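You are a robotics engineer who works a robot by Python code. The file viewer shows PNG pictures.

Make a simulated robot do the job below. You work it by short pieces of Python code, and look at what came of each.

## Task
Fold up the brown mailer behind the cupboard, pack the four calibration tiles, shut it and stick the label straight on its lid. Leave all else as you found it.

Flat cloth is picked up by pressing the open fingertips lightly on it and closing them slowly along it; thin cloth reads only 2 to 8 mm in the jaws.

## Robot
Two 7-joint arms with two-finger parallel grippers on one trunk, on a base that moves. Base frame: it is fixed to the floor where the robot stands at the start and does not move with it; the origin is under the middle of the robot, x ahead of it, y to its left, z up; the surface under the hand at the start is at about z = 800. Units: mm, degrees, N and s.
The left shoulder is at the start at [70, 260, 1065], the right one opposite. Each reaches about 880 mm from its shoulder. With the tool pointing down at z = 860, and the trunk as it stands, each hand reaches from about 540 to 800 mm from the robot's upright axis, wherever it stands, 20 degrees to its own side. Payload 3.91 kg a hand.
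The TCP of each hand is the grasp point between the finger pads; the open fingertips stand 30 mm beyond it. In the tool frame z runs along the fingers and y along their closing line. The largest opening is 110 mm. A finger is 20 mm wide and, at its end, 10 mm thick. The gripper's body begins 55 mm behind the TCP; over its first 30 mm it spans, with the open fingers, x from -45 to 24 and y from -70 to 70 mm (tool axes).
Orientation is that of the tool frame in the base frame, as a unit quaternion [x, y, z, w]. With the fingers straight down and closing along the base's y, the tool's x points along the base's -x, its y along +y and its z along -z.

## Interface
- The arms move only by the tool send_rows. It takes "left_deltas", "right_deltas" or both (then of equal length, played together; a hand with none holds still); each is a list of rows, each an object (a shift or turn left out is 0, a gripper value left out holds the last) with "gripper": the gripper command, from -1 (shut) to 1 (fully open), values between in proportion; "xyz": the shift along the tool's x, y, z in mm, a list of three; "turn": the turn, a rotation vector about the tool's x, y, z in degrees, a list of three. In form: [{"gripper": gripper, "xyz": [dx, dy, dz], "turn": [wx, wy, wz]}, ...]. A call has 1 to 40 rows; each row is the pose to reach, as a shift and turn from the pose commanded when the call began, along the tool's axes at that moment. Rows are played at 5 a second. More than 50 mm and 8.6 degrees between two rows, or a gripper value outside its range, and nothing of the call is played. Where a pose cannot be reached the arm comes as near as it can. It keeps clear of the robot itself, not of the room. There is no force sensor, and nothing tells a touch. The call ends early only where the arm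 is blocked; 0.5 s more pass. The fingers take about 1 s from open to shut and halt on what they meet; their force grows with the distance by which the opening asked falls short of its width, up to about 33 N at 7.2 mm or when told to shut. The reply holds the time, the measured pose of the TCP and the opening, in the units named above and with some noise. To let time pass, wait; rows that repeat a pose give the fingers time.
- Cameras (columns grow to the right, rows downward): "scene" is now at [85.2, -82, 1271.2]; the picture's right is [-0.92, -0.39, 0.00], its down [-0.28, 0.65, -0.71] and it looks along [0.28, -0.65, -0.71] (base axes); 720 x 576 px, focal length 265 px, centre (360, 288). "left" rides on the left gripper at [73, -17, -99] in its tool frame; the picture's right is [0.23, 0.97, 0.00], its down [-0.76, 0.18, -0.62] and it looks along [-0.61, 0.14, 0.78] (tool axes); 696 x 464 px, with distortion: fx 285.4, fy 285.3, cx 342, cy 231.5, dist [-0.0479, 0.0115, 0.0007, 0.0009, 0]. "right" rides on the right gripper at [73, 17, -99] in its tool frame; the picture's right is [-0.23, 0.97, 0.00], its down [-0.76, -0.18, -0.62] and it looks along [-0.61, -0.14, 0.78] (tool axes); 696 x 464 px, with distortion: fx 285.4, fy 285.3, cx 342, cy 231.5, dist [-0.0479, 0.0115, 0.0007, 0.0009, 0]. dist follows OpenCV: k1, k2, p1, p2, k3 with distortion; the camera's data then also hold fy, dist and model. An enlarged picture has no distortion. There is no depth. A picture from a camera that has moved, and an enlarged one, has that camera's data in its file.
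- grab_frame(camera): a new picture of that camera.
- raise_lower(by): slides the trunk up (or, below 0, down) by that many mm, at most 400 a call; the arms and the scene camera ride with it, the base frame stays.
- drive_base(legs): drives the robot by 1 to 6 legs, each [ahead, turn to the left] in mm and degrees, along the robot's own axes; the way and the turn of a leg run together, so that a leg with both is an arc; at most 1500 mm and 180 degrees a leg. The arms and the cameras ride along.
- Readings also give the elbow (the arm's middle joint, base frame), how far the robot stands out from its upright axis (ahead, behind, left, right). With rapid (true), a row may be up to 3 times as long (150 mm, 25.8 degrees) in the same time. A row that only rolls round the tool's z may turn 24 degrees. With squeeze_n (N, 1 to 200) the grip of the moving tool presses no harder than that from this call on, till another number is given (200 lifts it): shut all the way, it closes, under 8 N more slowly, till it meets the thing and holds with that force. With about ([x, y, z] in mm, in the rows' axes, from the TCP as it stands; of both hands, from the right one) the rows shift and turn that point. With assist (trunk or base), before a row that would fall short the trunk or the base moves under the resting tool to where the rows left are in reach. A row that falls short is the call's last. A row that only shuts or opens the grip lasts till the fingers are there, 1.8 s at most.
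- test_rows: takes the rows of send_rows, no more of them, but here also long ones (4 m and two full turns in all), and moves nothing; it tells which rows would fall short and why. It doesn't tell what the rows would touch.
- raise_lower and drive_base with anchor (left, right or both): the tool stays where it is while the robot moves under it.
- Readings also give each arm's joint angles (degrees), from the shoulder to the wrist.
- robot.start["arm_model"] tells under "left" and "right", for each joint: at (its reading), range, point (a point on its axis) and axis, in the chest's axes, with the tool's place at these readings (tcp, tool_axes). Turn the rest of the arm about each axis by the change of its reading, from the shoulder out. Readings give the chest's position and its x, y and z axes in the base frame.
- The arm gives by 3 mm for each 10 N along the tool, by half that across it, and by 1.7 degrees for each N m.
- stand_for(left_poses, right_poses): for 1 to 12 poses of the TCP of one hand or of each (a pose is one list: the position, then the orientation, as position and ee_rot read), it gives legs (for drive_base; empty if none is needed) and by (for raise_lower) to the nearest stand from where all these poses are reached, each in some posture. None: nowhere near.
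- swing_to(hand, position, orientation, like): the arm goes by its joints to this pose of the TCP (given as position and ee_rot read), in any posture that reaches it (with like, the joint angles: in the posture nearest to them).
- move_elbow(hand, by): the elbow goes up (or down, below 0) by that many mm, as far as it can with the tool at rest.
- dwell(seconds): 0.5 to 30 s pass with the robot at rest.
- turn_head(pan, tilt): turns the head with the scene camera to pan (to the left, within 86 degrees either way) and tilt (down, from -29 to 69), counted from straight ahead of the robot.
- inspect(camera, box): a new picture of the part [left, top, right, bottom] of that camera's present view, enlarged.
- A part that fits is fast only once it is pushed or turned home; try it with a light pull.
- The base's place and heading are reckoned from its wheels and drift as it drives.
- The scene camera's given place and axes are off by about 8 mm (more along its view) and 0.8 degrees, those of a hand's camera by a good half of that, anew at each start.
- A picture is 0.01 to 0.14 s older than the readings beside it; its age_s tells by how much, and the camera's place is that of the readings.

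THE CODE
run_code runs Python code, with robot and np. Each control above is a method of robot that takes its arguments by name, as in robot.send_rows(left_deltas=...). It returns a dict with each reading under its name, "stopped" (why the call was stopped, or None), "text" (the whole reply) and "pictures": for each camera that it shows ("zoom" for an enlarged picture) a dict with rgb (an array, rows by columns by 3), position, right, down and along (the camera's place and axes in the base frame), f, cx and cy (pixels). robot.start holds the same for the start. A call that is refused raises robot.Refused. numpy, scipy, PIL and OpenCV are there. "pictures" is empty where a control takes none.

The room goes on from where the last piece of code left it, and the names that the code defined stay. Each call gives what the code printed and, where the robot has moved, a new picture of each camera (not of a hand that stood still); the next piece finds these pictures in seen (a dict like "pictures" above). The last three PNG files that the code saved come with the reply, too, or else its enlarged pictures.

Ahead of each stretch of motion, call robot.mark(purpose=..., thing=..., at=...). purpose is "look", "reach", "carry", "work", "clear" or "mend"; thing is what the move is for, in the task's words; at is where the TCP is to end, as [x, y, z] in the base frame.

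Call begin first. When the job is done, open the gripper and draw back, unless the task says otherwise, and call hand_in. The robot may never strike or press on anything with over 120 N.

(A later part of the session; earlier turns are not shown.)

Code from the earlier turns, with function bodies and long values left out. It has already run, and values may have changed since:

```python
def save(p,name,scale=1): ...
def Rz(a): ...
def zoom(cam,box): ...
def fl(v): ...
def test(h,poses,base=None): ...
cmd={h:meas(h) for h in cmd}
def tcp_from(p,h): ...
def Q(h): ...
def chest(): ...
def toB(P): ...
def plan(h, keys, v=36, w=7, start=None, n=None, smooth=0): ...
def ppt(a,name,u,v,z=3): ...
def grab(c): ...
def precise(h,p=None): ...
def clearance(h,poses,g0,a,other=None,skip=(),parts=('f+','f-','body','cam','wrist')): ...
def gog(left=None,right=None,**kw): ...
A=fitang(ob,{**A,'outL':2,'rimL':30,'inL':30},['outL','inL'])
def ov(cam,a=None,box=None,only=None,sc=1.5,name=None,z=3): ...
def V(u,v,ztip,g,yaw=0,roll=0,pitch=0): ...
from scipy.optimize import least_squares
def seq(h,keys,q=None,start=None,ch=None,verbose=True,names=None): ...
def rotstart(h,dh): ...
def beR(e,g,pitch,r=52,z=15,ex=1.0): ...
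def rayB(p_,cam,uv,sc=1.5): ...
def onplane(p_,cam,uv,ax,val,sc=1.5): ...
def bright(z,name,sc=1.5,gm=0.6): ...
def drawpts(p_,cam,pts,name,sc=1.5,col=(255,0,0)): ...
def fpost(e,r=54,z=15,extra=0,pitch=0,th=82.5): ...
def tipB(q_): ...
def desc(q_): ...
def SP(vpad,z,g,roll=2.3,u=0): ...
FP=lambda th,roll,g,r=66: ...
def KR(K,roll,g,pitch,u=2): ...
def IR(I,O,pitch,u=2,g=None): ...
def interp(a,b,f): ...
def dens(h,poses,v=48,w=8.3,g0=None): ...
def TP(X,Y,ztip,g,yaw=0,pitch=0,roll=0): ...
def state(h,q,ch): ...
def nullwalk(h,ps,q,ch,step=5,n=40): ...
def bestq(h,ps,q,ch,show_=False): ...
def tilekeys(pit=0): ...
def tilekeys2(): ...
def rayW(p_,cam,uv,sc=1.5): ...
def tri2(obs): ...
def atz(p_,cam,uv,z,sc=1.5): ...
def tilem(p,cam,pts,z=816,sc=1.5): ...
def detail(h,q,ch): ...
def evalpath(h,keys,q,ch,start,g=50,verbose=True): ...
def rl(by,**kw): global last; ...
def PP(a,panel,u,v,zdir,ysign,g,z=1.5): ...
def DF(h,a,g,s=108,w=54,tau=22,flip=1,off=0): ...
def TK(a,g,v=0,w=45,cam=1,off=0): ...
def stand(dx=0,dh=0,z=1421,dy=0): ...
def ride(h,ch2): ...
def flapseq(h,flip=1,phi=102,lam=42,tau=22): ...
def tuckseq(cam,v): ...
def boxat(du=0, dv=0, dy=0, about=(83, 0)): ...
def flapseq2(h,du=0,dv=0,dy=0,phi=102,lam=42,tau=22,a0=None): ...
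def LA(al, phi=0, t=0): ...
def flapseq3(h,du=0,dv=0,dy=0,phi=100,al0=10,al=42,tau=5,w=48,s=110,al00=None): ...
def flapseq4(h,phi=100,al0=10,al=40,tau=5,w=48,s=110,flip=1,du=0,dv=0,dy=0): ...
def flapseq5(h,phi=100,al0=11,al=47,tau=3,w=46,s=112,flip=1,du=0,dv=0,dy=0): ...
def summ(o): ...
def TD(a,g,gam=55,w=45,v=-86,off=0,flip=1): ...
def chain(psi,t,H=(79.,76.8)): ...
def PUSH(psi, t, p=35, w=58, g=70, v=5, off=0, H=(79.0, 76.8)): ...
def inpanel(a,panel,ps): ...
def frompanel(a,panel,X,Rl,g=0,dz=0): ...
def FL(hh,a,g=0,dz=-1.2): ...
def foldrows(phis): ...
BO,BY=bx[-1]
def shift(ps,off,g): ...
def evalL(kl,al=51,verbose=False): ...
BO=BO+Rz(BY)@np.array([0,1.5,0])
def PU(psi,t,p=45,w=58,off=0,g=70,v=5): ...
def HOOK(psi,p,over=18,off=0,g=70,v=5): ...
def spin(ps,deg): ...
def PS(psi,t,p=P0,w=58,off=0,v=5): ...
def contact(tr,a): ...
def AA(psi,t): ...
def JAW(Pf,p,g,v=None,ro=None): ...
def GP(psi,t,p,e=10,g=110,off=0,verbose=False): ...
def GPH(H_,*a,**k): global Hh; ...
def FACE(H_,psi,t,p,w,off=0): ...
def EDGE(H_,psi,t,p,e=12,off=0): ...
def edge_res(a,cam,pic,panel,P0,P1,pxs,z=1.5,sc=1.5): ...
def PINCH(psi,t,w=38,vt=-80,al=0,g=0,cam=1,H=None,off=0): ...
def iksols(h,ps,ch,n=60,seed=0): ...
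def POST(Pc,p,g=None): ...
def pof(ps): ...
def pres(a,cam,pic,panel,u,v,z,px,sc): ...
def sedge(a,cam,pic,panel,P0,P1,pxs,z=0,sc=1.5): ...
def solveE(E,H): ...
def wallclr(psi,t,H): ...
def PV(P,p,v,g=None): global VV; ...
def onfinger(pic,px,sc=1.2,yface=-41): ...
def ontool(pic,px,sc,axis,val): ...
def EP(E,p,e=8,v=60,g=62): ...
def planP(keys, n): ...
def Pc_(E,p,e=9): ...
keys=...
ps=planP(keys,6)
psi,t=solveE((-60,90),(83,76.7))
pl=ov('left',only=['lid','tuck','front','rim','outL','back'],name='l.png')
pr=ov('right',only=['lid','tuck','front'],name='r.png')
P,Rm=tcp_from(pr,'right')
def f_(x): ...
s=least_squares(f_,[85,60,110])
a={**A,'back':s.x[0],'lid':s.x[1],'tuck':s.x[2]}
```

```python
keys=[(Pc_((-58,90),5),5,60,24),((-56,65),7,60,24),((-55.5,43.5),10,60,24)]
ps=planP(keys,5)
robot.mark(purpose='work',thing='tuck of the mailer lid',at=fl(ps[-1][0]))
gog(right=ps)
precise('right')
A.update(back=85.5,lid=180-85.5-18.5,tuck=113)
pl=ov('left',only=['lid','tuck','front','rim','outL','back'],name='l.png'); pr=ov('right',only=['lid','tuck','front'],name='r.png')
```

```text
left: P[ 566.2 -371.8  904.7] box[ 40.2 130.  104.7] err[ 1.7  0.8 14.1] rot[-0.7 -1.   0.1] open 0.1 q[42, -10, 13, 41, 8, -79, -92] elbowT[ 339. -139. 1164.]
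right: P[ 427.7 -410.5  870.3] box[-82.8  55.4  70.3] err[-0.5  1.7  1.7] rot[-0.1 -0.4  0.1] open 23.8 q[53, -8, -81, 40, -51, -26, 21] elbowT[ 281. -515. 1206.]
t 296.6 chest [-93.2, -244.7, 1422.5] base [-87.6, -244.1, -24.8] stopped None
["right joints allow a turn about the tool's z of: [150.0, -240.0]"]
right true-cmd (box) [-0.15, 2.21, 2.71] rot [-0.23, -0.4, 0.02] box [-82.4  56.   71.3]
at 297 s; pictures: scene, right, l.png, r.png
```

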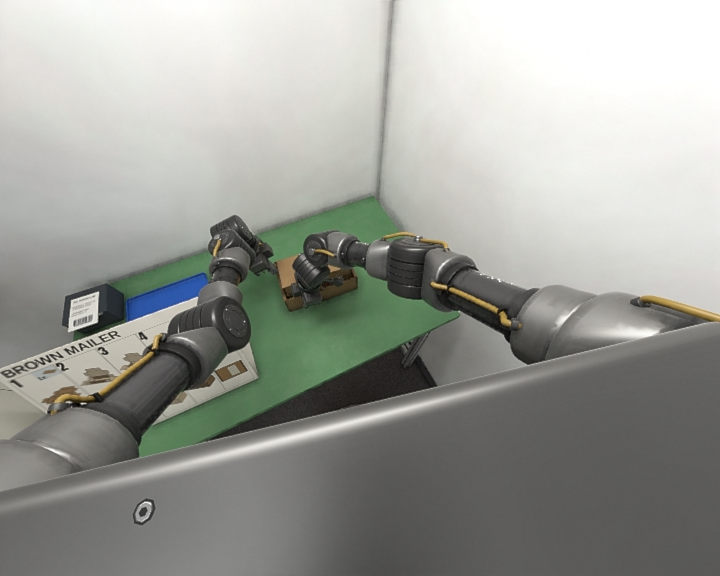

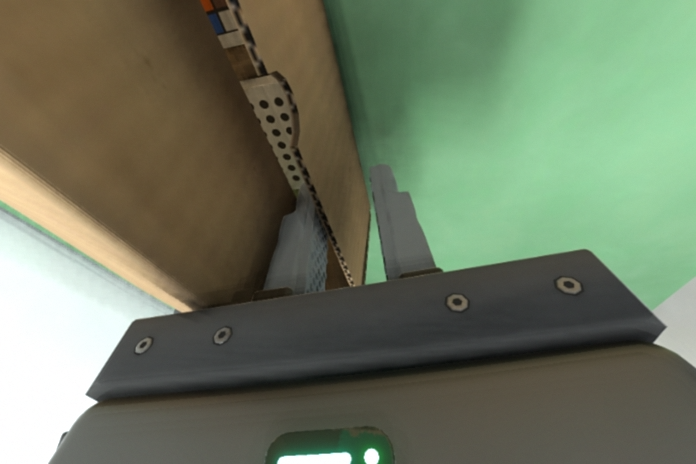

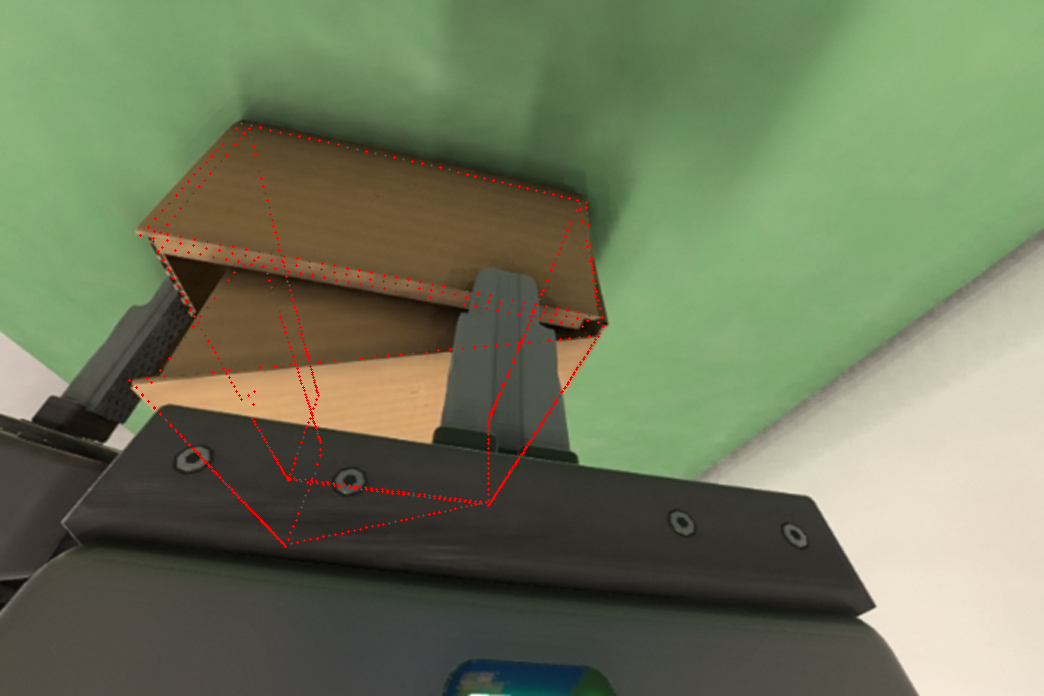

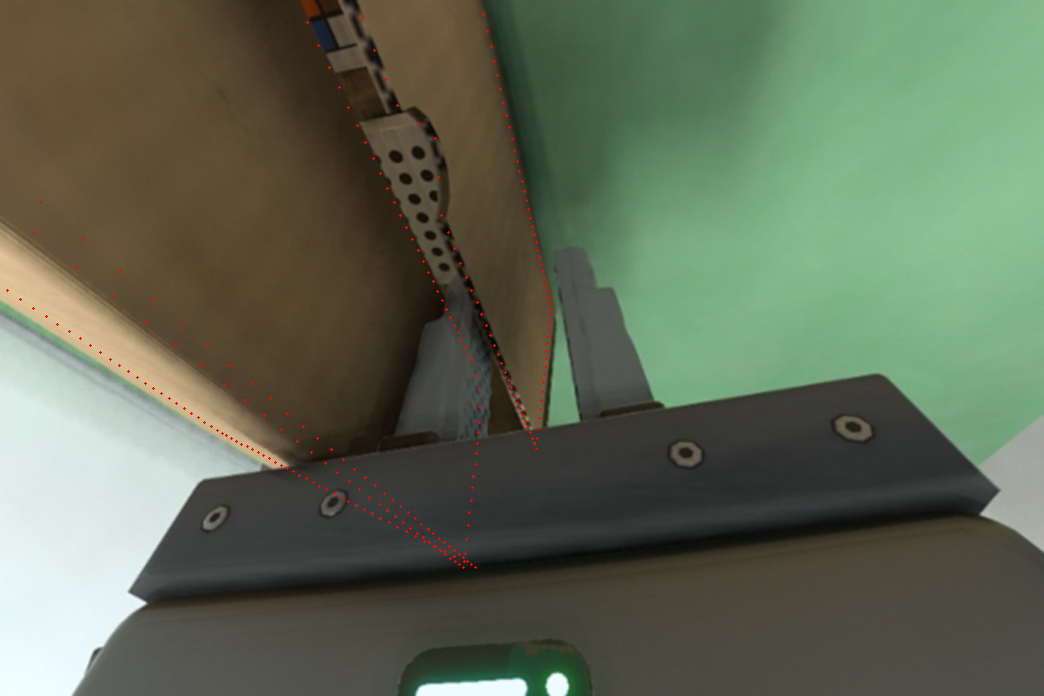

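```python
keys=[((-55.5,43.5),10,60,24),((-58.5,60),10,22,24),((-61.5,83),8,-18,24)]
ps=planP(keys,5)
print(test('right',ps))
robot.mark(purpose='clear',thing='tuck of the mailer lid',at=fl(ps[-1][0]))
gog(right=ps)
precise('right')
A.update(back=85.5,lid=180-85.5-18.5,tuck=106)
pl=ov('left',only=['lid','tuck','front','rim','outL','back'],name='l.png'); pr=ov('right',only=['lid','tuck','front'],name='r.png')
```

```text
every row is in reach
left: P[ 566.3 -372.   904.6] box[ 40.3 129.8 104.6] err[ 1.8  0.7 14. ] rot[-0.8 -0.9  0.1] open 0.1 q[42, -10, 13, 41, 8, -80, -92] elbowT[ 341. -143. 1165.]
right: P[ 401.8 -483.9  909. ] box[-87.9 -22.2 109. ] err[-0.6  2.   0. ] rot[ 0.2 -0.4  0.1] open 23.8 q[55, 5, -76, 58, -62, -28, 27] elbowT[ 275. -600. 1210.]
t 298.1 chest [-92.9, -244.7, 1422.5] base [-87.7, -244.1, -24.8] stopped None
["right joints allow a turn about the tool's z of: [210.0, -250.0]"]
right true-cmd (box) [0.15, 2.37, 0.9] rot [0.08, -0.34, 0.1] box [-87.2 -21.9 109.9]
at 298 s; pictures: scene, right, l.png, r.png
```

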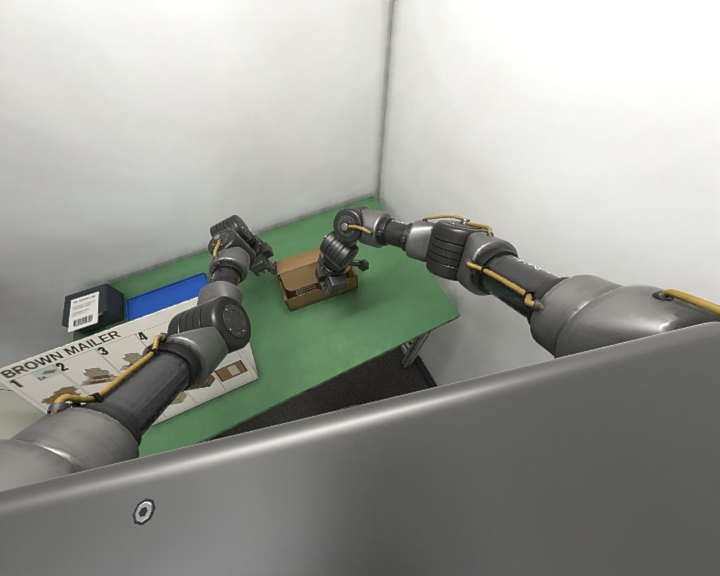

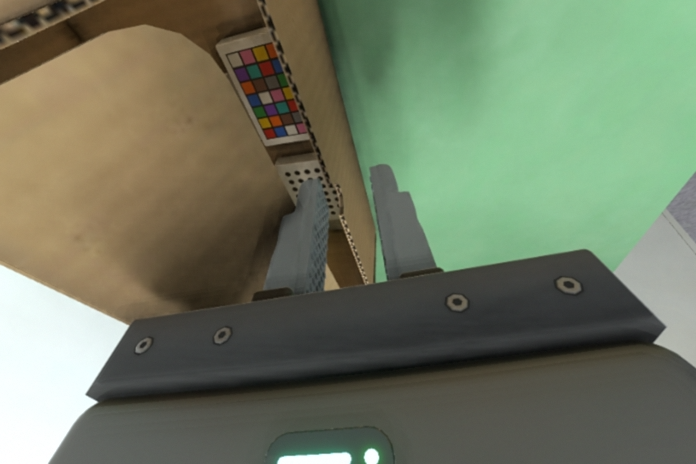

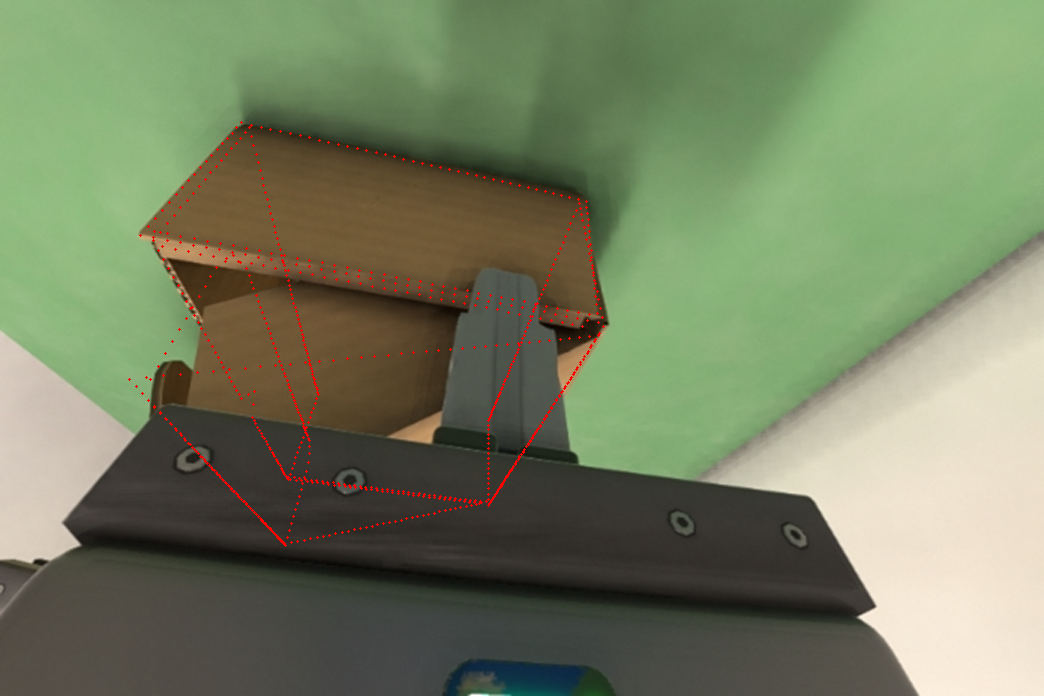

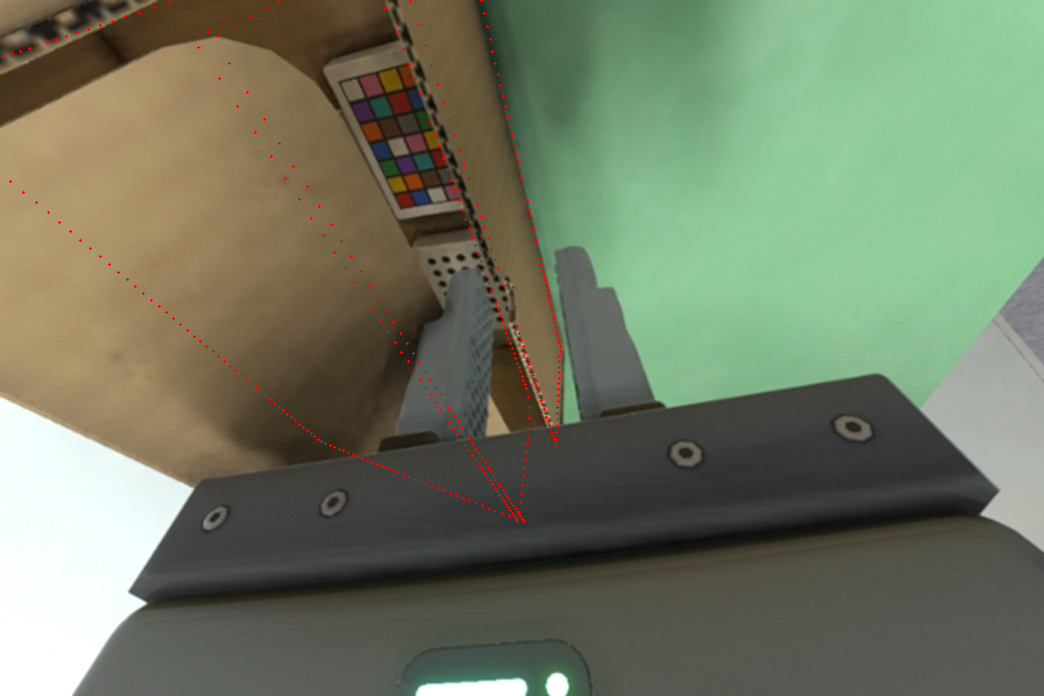

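```python
P,Rm=tcp_from(pr,'right')
z1=zoom('left',[60,60,200,200]); save(z1,'z1.png',1.2)
z2=zoom('left',[350,110,430,260]); save(z2,'z2.png',1.2)
def f_(x):
    a={**A,'back':x[0],'lid':x[1],'tuck':x[2]}
    return np.r_[sedge(a,'right',pr,'tuck',(371.3,-88),(371.3,88),[(342,110),(398,220),(440,305)]),
      sedge(a,'right',pr,'tuck',(302,-88),(302,88),[(0,397),(100,443),(190,486)],z=0),
      sedge(a,'left',pl,'lid',(152,110.5),(302,110.5),[(390,435),(440,410),(560,353)],z=0),(x[0]-85.1)*1.]
s=least_squares(f_,[85,60,110]); print(s.x,s.fun.round(1))
a={**A,'back':s.x[0],'lid':s.x[1],'tuck':s.x[2]}
for n,u in(('lid',152),('lid',302),('tuck',371.3)): print(n,u,ppt(a,n,u,0,1.5).round(1),ppt(a,n,u,0,0).round(1))
print('psi',180-s.x[0]-s.x[1])
for v in (-60,-40,-20): print('C in tool',(Rm.T@(BO+Rz(BY)@ppt(a,'lid',302,v,1.5)-P)).round(1),'E',(Rm.T@(BO+Rz(BY)@ppt(a,'tuck',371.3,v,0)-P)).round(1))
for x in(-10,10): print('corner',toB(P+Rm@np.array([x,-21,30])).round(1),'pad',toB(P+Rm@np.array([x,-12,30])).round(1),'front pad',toB(P+Rm@np.array([x,12,30])).round(1))
print('front top',sedge(a,'right',pr,'front',(-151.8,11),(-151.8,118),[(392,10),(455,170),(530,370),(552,425)],z=1.5))
save(pr,'r.png',1.5)
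```

```text
[ 87.4  55.1 108.9] [-0.2  0.1  0.  -0.7 -0.4 -0.3 -1.1 -1.4 -1.4  2.3]
lid 152 [79.9  0.  76.9] [80.8  0.  78.1]
lid 302 [-39.2   0.  168.1] [-38.3   0.  169.3]
tuck 371.3 [-61.2   0.  102.4] [-62.6   0.  102.9]
psi 37.4522476355457
C in tool [ 26.8 -55.9 -57.5] E [ 39.5 -23.3   2.3]
C in tool [  7.2 -56.  -53.3] E [ 20.  -23.3   6.5]
C in tool [-12.4 -56.  -49.2] E [  0.4 -23.3  10.6]
corner [-62.5  -5.8  86. ] pad [-71.4  -5.8  84.7] front pad [-95.2  -5.8  81.2]
corner [-61.9 -25.3  81.8] pad [-70.8 -25.3  80.5] front pad [-94.5 -25.4  77.1]
front top [-5.7 -4.2 -1.8  0.2]
at 298 s; pictures: z1.png, z2.png, r.png
```

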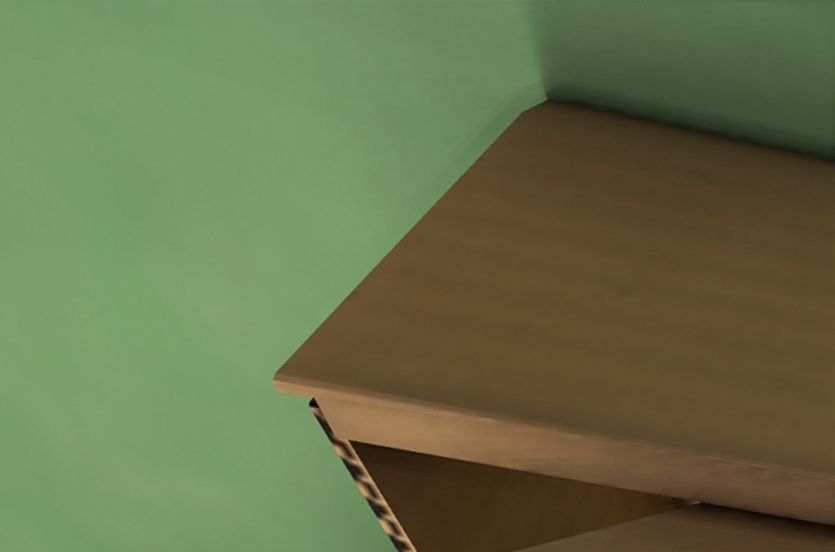

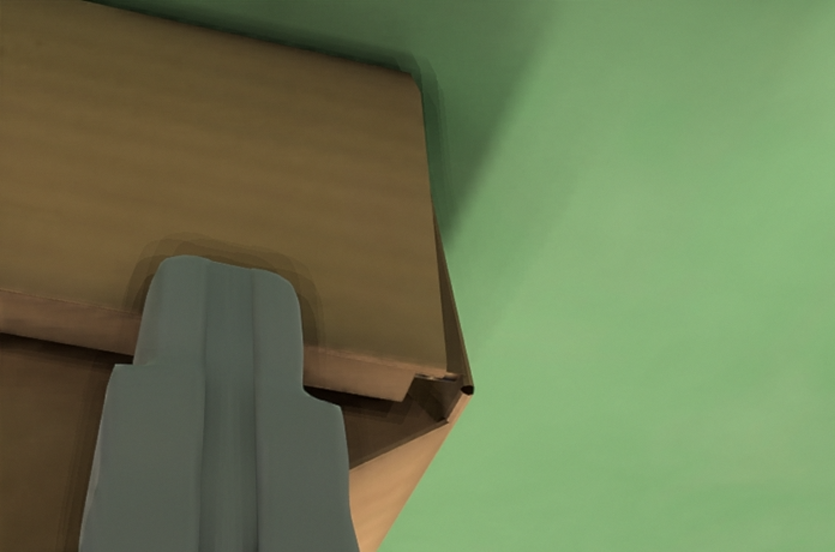

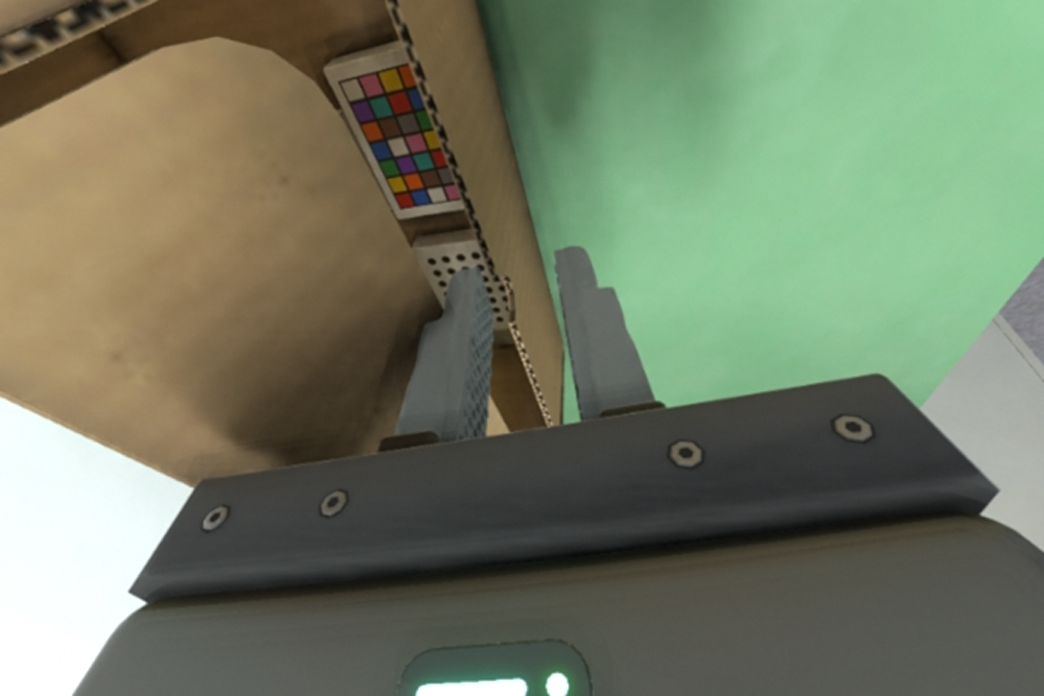

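```python
O0=np.array(BO,float); Y0=float(BY)
def f_(x):
    global BO,BY
    BO=O0+Rz(Y0)@np.array([x[3],x[4],0]); BY=Y0+x[5]
    a={**A,'back':x[0],'lid':x[1],'tuck':x[2]}
    return np.r_[sedge(a,'right',pr,'tuck',(371.3,-88),(371.3,88),[(342,110),(398,220),(440,305)]),
      sedge(a,'right',pr,'tuck',(302,-88),(302,88),[(0,397),(100,443),(190,486)],z=0),
      sedge(a,'left',pl,'lid',(152,110.5),(302,110.5),[(390,435),(440,410),(560,353)],z=0),
      sedge(a,'right',pr,'front',(-151.8,11),(-151.8,118),[(392,10),(455,170),(530,370),(552,425)],z=1.5),
      pres(a,'left',z1,'outL',-78,196.3,0,(274,378),1.2),pres(a,'left',z2,'outL',78,196.3,0,(445,368),1.2),pres(a,'left',z2,'lid',152,110.5,0,(445,421),1.2),(x[0]-85.1)*0.3]
s=least_squares(f_,[85,60,110,0,0,0]); f_(s.x); print(s.x.round(1),s.fun.round(1))
A.update(back=s.x[0],lid=s.x[1],tuck=s.x[2]); a=A
for n,u in(('lid',152),('lid',302),('tuck',371.3)): print(n,u,ppt(a,n,u,0,1.5).round(1),ppt(a,n,u,0,0).round(1))
print('psi',180-s.x[0]-s.x[1],BO,BY)
for v in (-60,-40,-20): print('C in tool',(Rm.T@(BO+Rz(BY)@ppt(a,'lid',302,v,1.5)-P)).round(1),'E',(Rm.T@(BO+Rz(BY)@ppt(a,'tuck',371.3,v,0)-P)).round(1))
for x in(-10,10): print('corner',toB(P+Rm@np.array([x,-21,30])).round(1),'pad',toB(P+Rm@np.array([x,-12,30])).round(1),'front pad',toB(P+Rm@np.array([x,12,30])).round(1))
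print(desc((*cmd['right'],24))); print(desc((*cmd['left'],0)))
detail('left',Q('left'),chest())
```

```text
[ 87.4  55.6 104.5   3.   -0.7   1.8] [ 0.6  0.1 -0.8 -0.2 -0.1 -0.1 -0.3 -0.6 -0.4 -0.1  0.2 -0.3  0.1 -0.7  0.4  1.1 -0.5 -0.5  0.3  0.7]
lid 152 [79.9  0.  76.9] [80.8  0.  78.1]
lid 302 [-39.9   0.  167.1] [-39.    0.  168.3]
tuck 371.3 [-66.5   0.  103.1] [-67.8   0.  103.7]
psi 36.97096825730942 [ 495.1 -487.7  800. ] -13.798041823014037
C in tool [ 29.  -59.9 -56.4] E [ 42.2 -23.1   0.9]
C in tool [  9.5 -59.3 -52.3] E [ 22.6 -22.5   5. ]
C in tool [-10.1 -58.7 -48.2] E [  3.  -21.9   9.1]
corner [-65.6  -2.9  86. ] pad [-74.5  -2.7  84.7] front pad [-98.2  -1.9  81.2]
corner [-65.6 -22.5  81.8] pad [-74.5 -22.2  80.5] front pad [-98.2 -21.5  77.1]
tipc [-86.8 -14.5  79.9] z [ 0.1  0.2 -1. ] y [-1.   0.  -0.1] g 24 f+ [-98.6 -14.1  78.3] f- [-74.9 -14.9  81.6]
tipc [ 39.3 121.5  61.5] z [-0.  -0.2 -1. ] y [ 1. -0. -0.] g 0 f+ [ 39.3 121.5  61.5] f- [ 39.3 121.5  61.5]
0 [ 160.  -57. 1345.] 66.0 [647. 659. 386. 359. 488.]
1 [ 223.  -87. 1281.] 66.0 [617. 596. 416. 269. 416.]
2 [ 286. -116. 1216.] 66.0 [588. 533. 445. 180. 350.]
3 [ 336. -140. 1164.] 86.0 [544. 463. 449.  92. 278.]
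4 [ 413. -160. 1142.] 52.0 [558. 420. 503.  62. 290.]
5 [ 478. -177. 1123.] 52.0 [541. 355. 520.  35. 271.]
6 [ 555. -197. 1101.] 62.0 [511. 268. 530.  56. 239.]
7 [ 631. -204. 1087.] 58.0 [508. 196. 547. 118. 229.]
8 [ 630. -218. 1034.] 45.0 [507. 210. 574. 141. 189.]
9 [ 617. -153.  982.] 32.0 [585. 236. 521. 133. 150.]
10 [ 587. -235.  986.] 36.0 [499. 262. 596. 145. 150.]
11 [ 629. -238.  987.] 36.0 [496. 220. 603. 175. 151.]
12 [ 671. -241.  987.] 36.0 [493. 178. 612. 208. 151.]
at 298 s; pictures: none, as the robot has not moved
```

```python
def LP(psi,r=100,v=68,off=0,Hu=81,roll=-14,yaw=-90):
    c,s_=np.cos(np.radians(psi)),np.sin(np.radians(psi))
    Pk=np.array([Hu-r*c,77+r*s_])+(1.5+off)*np.array([s_,c])
    return V(Pk[0]+8,v,Pk[1]+2.4,0,yaw=yaw,roll=roll)
keysR=[((-65,83),8,-14.5,24),((-58.5,82),10,10,44),((-58.5,68),12,35,62)]
psR=planP(keysR,4)
kL=[V(39,124,80,0,yaw=-90,roll=-14),V(36,127,128,0,yaw=-90,roll=-14),V(22,104,147,0,yaw=-90,roll=-14),LP(37,off=5,v=72)]
kL2=[LP(31),LP(25),LP(19.5)]
kL3=[LP(10),LP(0),LP(-1.5)]
o=seq('left',kL+kL2+kL3)
print(test('left',dens('left',kL+kL2+kL3)))
print(test('right',psR))
clearance('left',dens('left',kL,v=5,g0=0)[4:],0,A,other=(psR[-1],62))
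clearance('left',[kL2[-1]],0,AA(19.5,111),other=(psR[-1],62))
clearance('right',[psR[-1]],62,AA(37,110))
clearance('right',[psR[-1]],62,AA(19.5,111))
```

```text
l 0 [41, -10, 12, 44, 9, -81, -91] e 0.0 wall 491 back 179 cup 385 board 36 table 147 trunk 35
l 1 [39, -11, 8, 57, 11, -92, -91] e 0.0 wall 494 back 182 cup 386 board 45 table 180 trunk 31
l 2 [37, -12, 4, 62, 13, -96, -88] e 0.0 wall 473 back 191 cup 388 board 61 table 214 trunk 25
l 3 [37, -14, 2, 61, 14, -94, -86] e 0.0 wall 442 back 203 cup 391 board 81 table 221 trunk 20
l 4 [36, -15, 1, 61, 14, -93, -86] e 0.1 wall 438 back 213 cup 394 board 90 table 208 trunk 17
l 5 [35, -15, 1, 61, 14, -92, -86] e 0.0 wall 438 back 220 cup 394 board 89 table 199 trunk 15
l 6 [34, -15, 1, 60, 14, -91, -86] e 0.0 wall 438 back 225 cup 393 board 87 table 190 trunk 14
l 7 [33, -15, 2, 59, 14, -88, -87] e 0.1 wall 438 back 229 cup 393 board 85 table 174 trunk 13
l 8 [33, -15, 3, 56, 13, -85, -87] e 0.0 wall 439 back 232 cup 393 board 82 table 157 trunk 13
l 9 [33, -15, 4, 55, 13, -85, -87] e 0.0 wall 439 back 233 cup 393 board 82 table 154 trunk 13
every row is in reach
every row is in reach
left {'f+': (4, 'dfL', 1), 'hand': (48, 'body', 23), 'f-': (4, 'dfL', 1), 'body': (19, 'lid', 0), 'table': (161, 'body', 0), 'cam': (99, 'lid', 23), 'wrist': (84, 'lid', 0)}
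left {'f+': (4, 'lid', 0), 'hand': (30, 'body', 0), 'f-': (1, 'lid', 0), 'body': (64, 'lid', 0), 'table': (191, 'body', 0), 'cam': (103, 'lid', 0), 'wrist': (120, 'lid', 0)}
right {'f+': (52, 'front', 0), 'f-': (3, 'tuck', 0), 'body': (12, 'tuck', 0), 'table': (123, 'body', 0), 'cam': (71, 'tuck', 0), 'wrist': (69, 'tuck', 0)}
right {'f+': (52, 'front', 0), 'f-': (1, 'tuck', 0), 'body': (20, 'lid', 0), 'table': (123, 'body', 0), 'cam': (63, 'tuck', 0), 'wrist': (79, 'tuck', 0)}
at 298 s; pictures: scene
```

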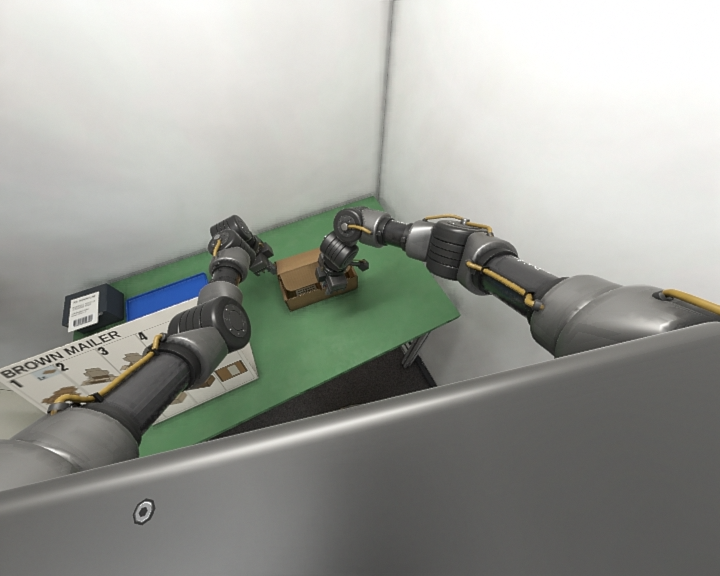

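```python
robot.mark(purpose='mend',thing='tuck of the mailer lid',at=fl(psR[-1][0]))
gog(right=psR)
precise('right')
pl=ov('left',only=['lid','tuck','front','rim','outL','back'],name='l.png'); pr=ov('right',only=['lid','tuck','front'],name='r.png')
```

```text
left: P[ 566.3 -372.   904.6] box[ 41.5 129.3 104.6] err[ 1.9  0.6 14. ] rot[-0.7 -0.8  0.1] open 0.1 q[42, -10, 13, 41, 8, -80, -92] elbowT[ 339. -145. 1161.]
right: P[ 400.3 -433.3  889.4] box[-105.1   30.2   89.4] err[-0.3  1.4  1.2] rot[ 0.2  0.  -0.3] open 62.0 q[52, 1, -79, 59, -56, -33, 26] elbowT[ 269. -575. 1196.]
t 299.3 chest [-92.8, -244.7, 1422.5] base [-87.6, -244.1, -24.8] stopped None
["right joints allow a turn about the tool's z of: [180.0, -250.0]"]
right true-cmd (box) [0.07, 1.31, 1.89] rot [0.12, -0.01, -0.11] box [-104.6   30.1   90.1]
at 299 s; pictures: scene, right, l.png, r.png
```

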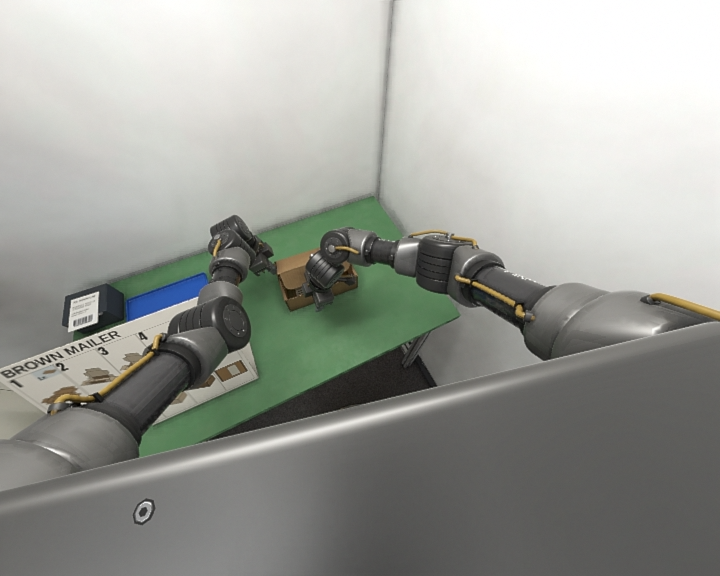

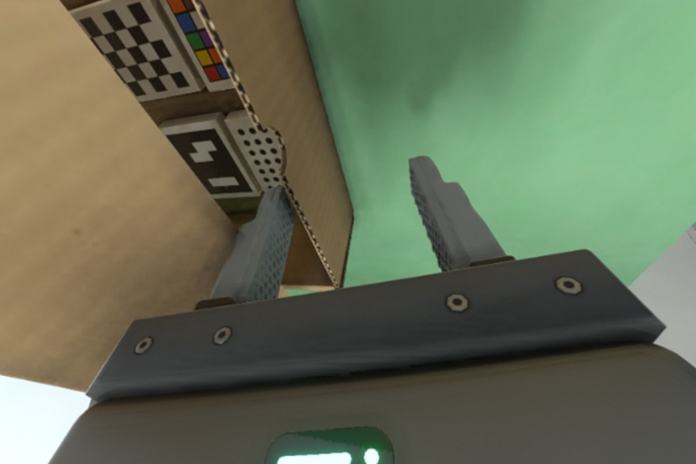

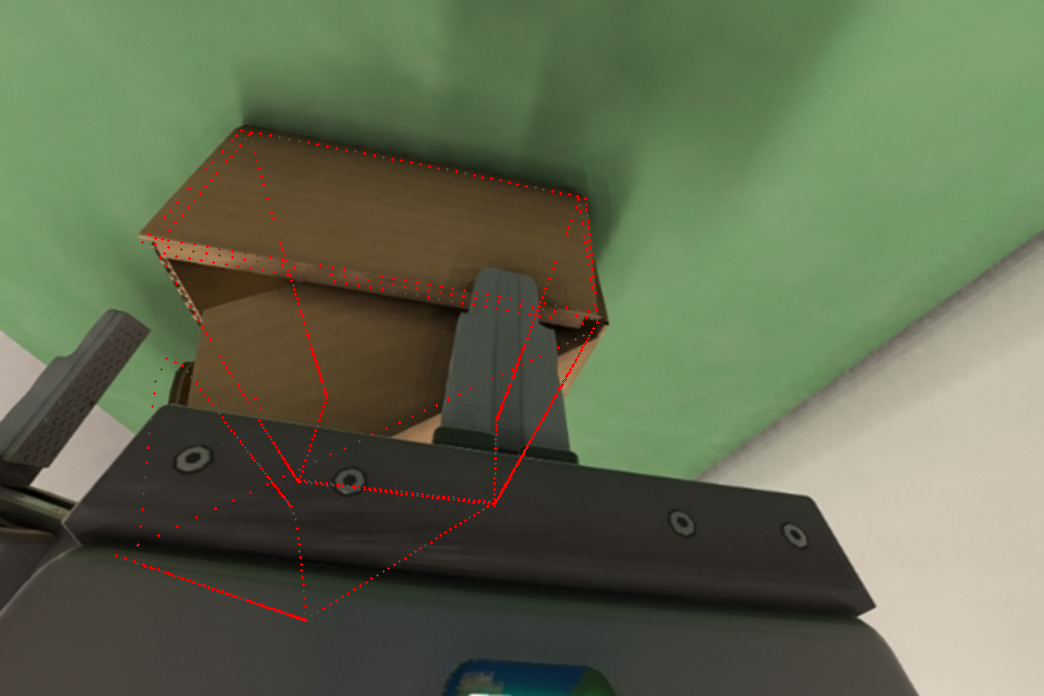

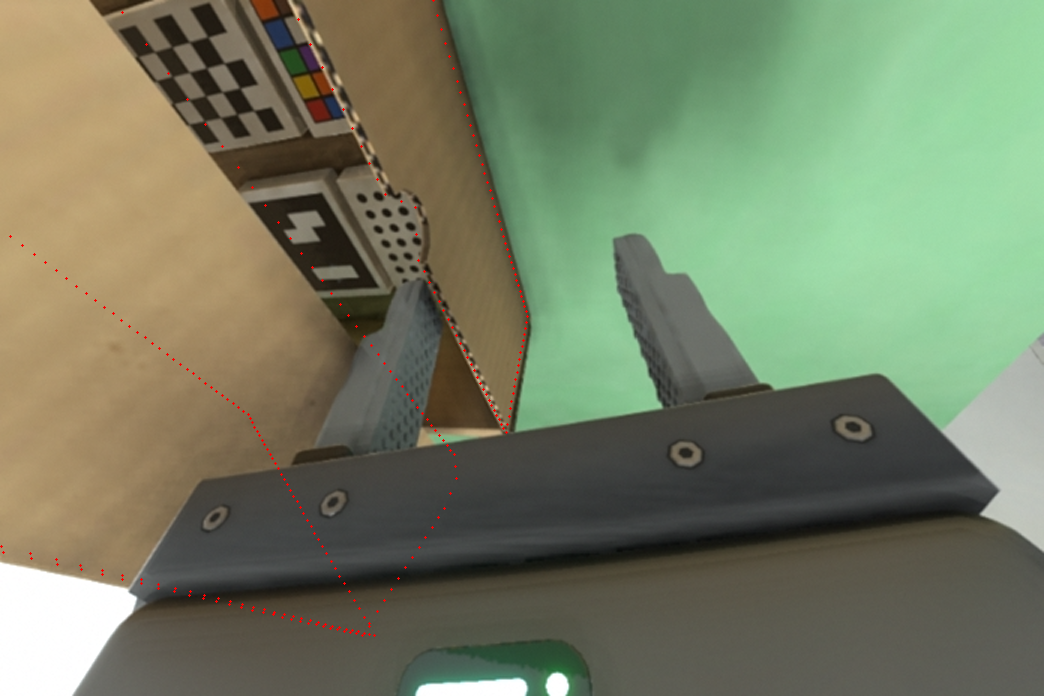

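```python
kL=[V(39,124,82,0,yaw=-90,roll=-14),V(37,128,132,0,yaw=-90,roll=-14),V(24,104,153,0,yaw=-90,roll=-14),LP(38,off=6,v=72)]
robot.mark(purpose='reach',thing='lid of the mailer',at=fl(kL[-1][0]))
ps=plan('left',kL,v=24,w=6,smooth=1)
clearance('left',ps[1:],0,AA(38.5,112),other=(cmd['right'],62))
gog(left=ps,quiet=True)
robot.mark(purpose='work',thing='lid of the mailer',at=fl(kL2[-1][0]))
gog(left=plan('left',[LP(36,v=70)]+kL2,v=10,w=4))
precise('left')
A.update(AA(19.5,111))
ov('right',only=['lid','tuck','front'],name='r.png'); ov('left',only=['lid','tuck','front','rim','outL','back'],name='l.png');
```

```text
left {'f+': (6, 'dfL', 0), 'hand': (50, 'body', 4), 'f-': (5, 'lid', 4), 'body': (31, 'lid', 0), 'table': (184, 'body', 0), 'cam': (98, 'lid', 4), 'wrist': (96, 'lid', 0)}
left: P[ 508.2 -412.1  945.3] box[ -5.3  76.5 145.3] err[-0.6  1.3  2. ] rot[ 0.1 -0.2 -0.1] open 0.1 q[33, -14, 3, 63, -1, -92, -74] elbowT[ 284. -158. 1129.]
right: P[ 403.3 -433.1  888. ] box[-102.2   31.1   88. ] err[ 2.5  2.4 -0.2] rot[ 0.3  0.4 -0.2] open 62.2 q[52, 1, -79, 59, -56, -32, 26] elbowT[ 264. -576. 1194.]
t 302.6 chest [-89.5, -245.4, 1421.7] base [-87.7, -244.1, -24.8] stopped None
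["left joints allow a turn about the tool's z of: [260.0, 0.0]"]
left true-cmd (box) [0.74, 1.96, 0.65] rot [-0.07, -0.14, -0.02] box [ -4.   77.2 144. ]
at 303 s; pictures: scene, left, r.png, l.png
```

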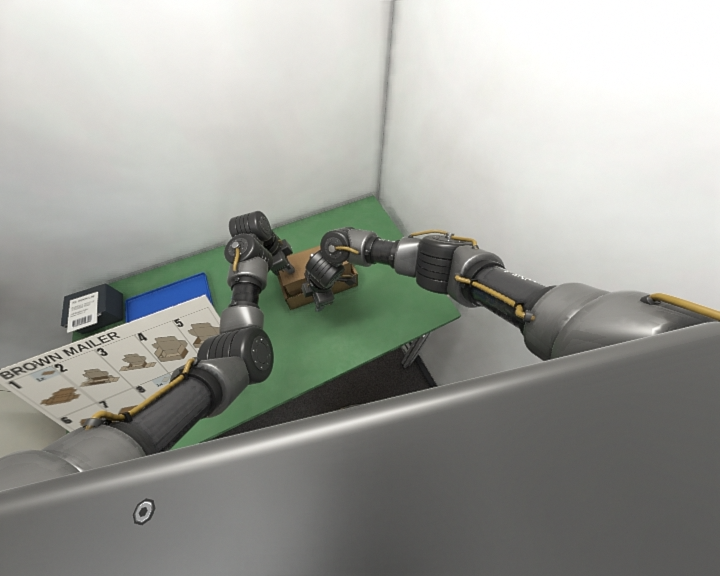

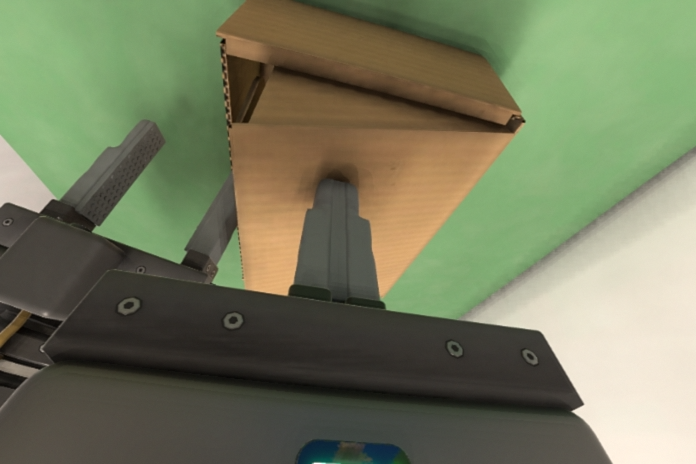

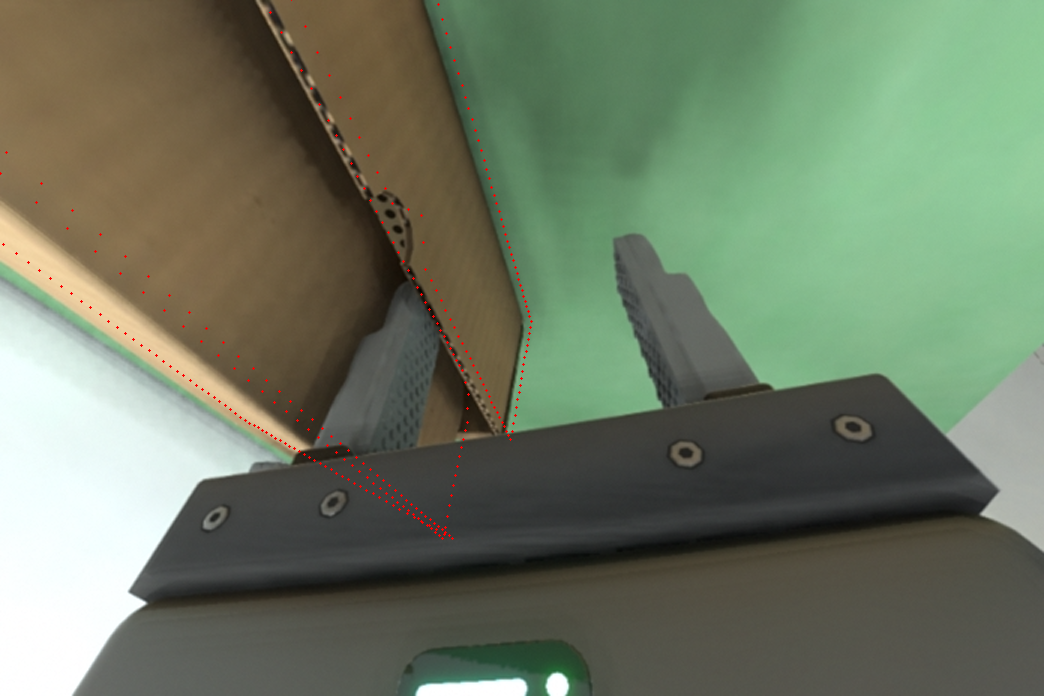

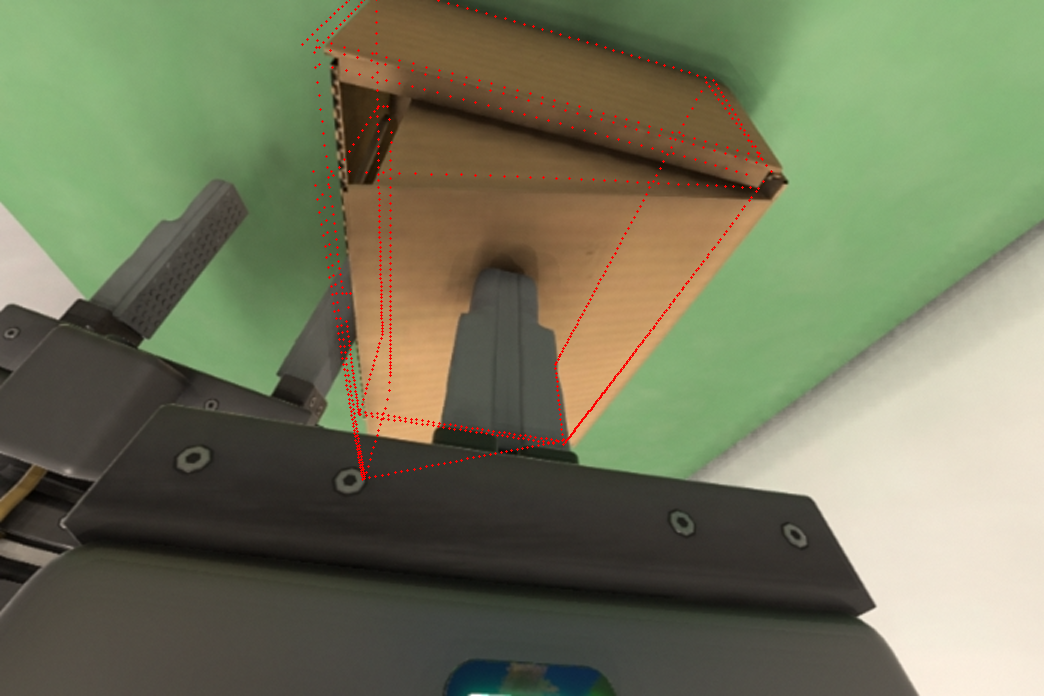

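```python
psR=[PV((-59,77),12,35,62),PV((-61,87),12,33,62),PV((-76,102),12,24,62),PV((-98,122),12,5,62),PV((-118,142),12,-20,62)]
robot.mark(purpose='clear',thing='tuck of the mailer lid',at=fl(psR[-1][0]))
clearance('right',psR[2:],62,AA(19.5,100),other=(cmd['left'],0))
gog(right=psR,quiet=True)
pl=grab('left'); save(pl,'l.png',1.5)
ov('right',only=['lid','tuck','front'],name='r.png');
```

```text
right {'f+': (70, 'front', 0), 'hand': (39, 'body', 0), 'f-': (12, 'tuck', 0), 'body': (57, 'lid', 0), 'table': (157, 'body', 0), 'cam': (95, 'tuck', 0), 'wrist': (117, 'tuck', 0)}
at 305 s; pictures: scene, right, l.png, r.png
```

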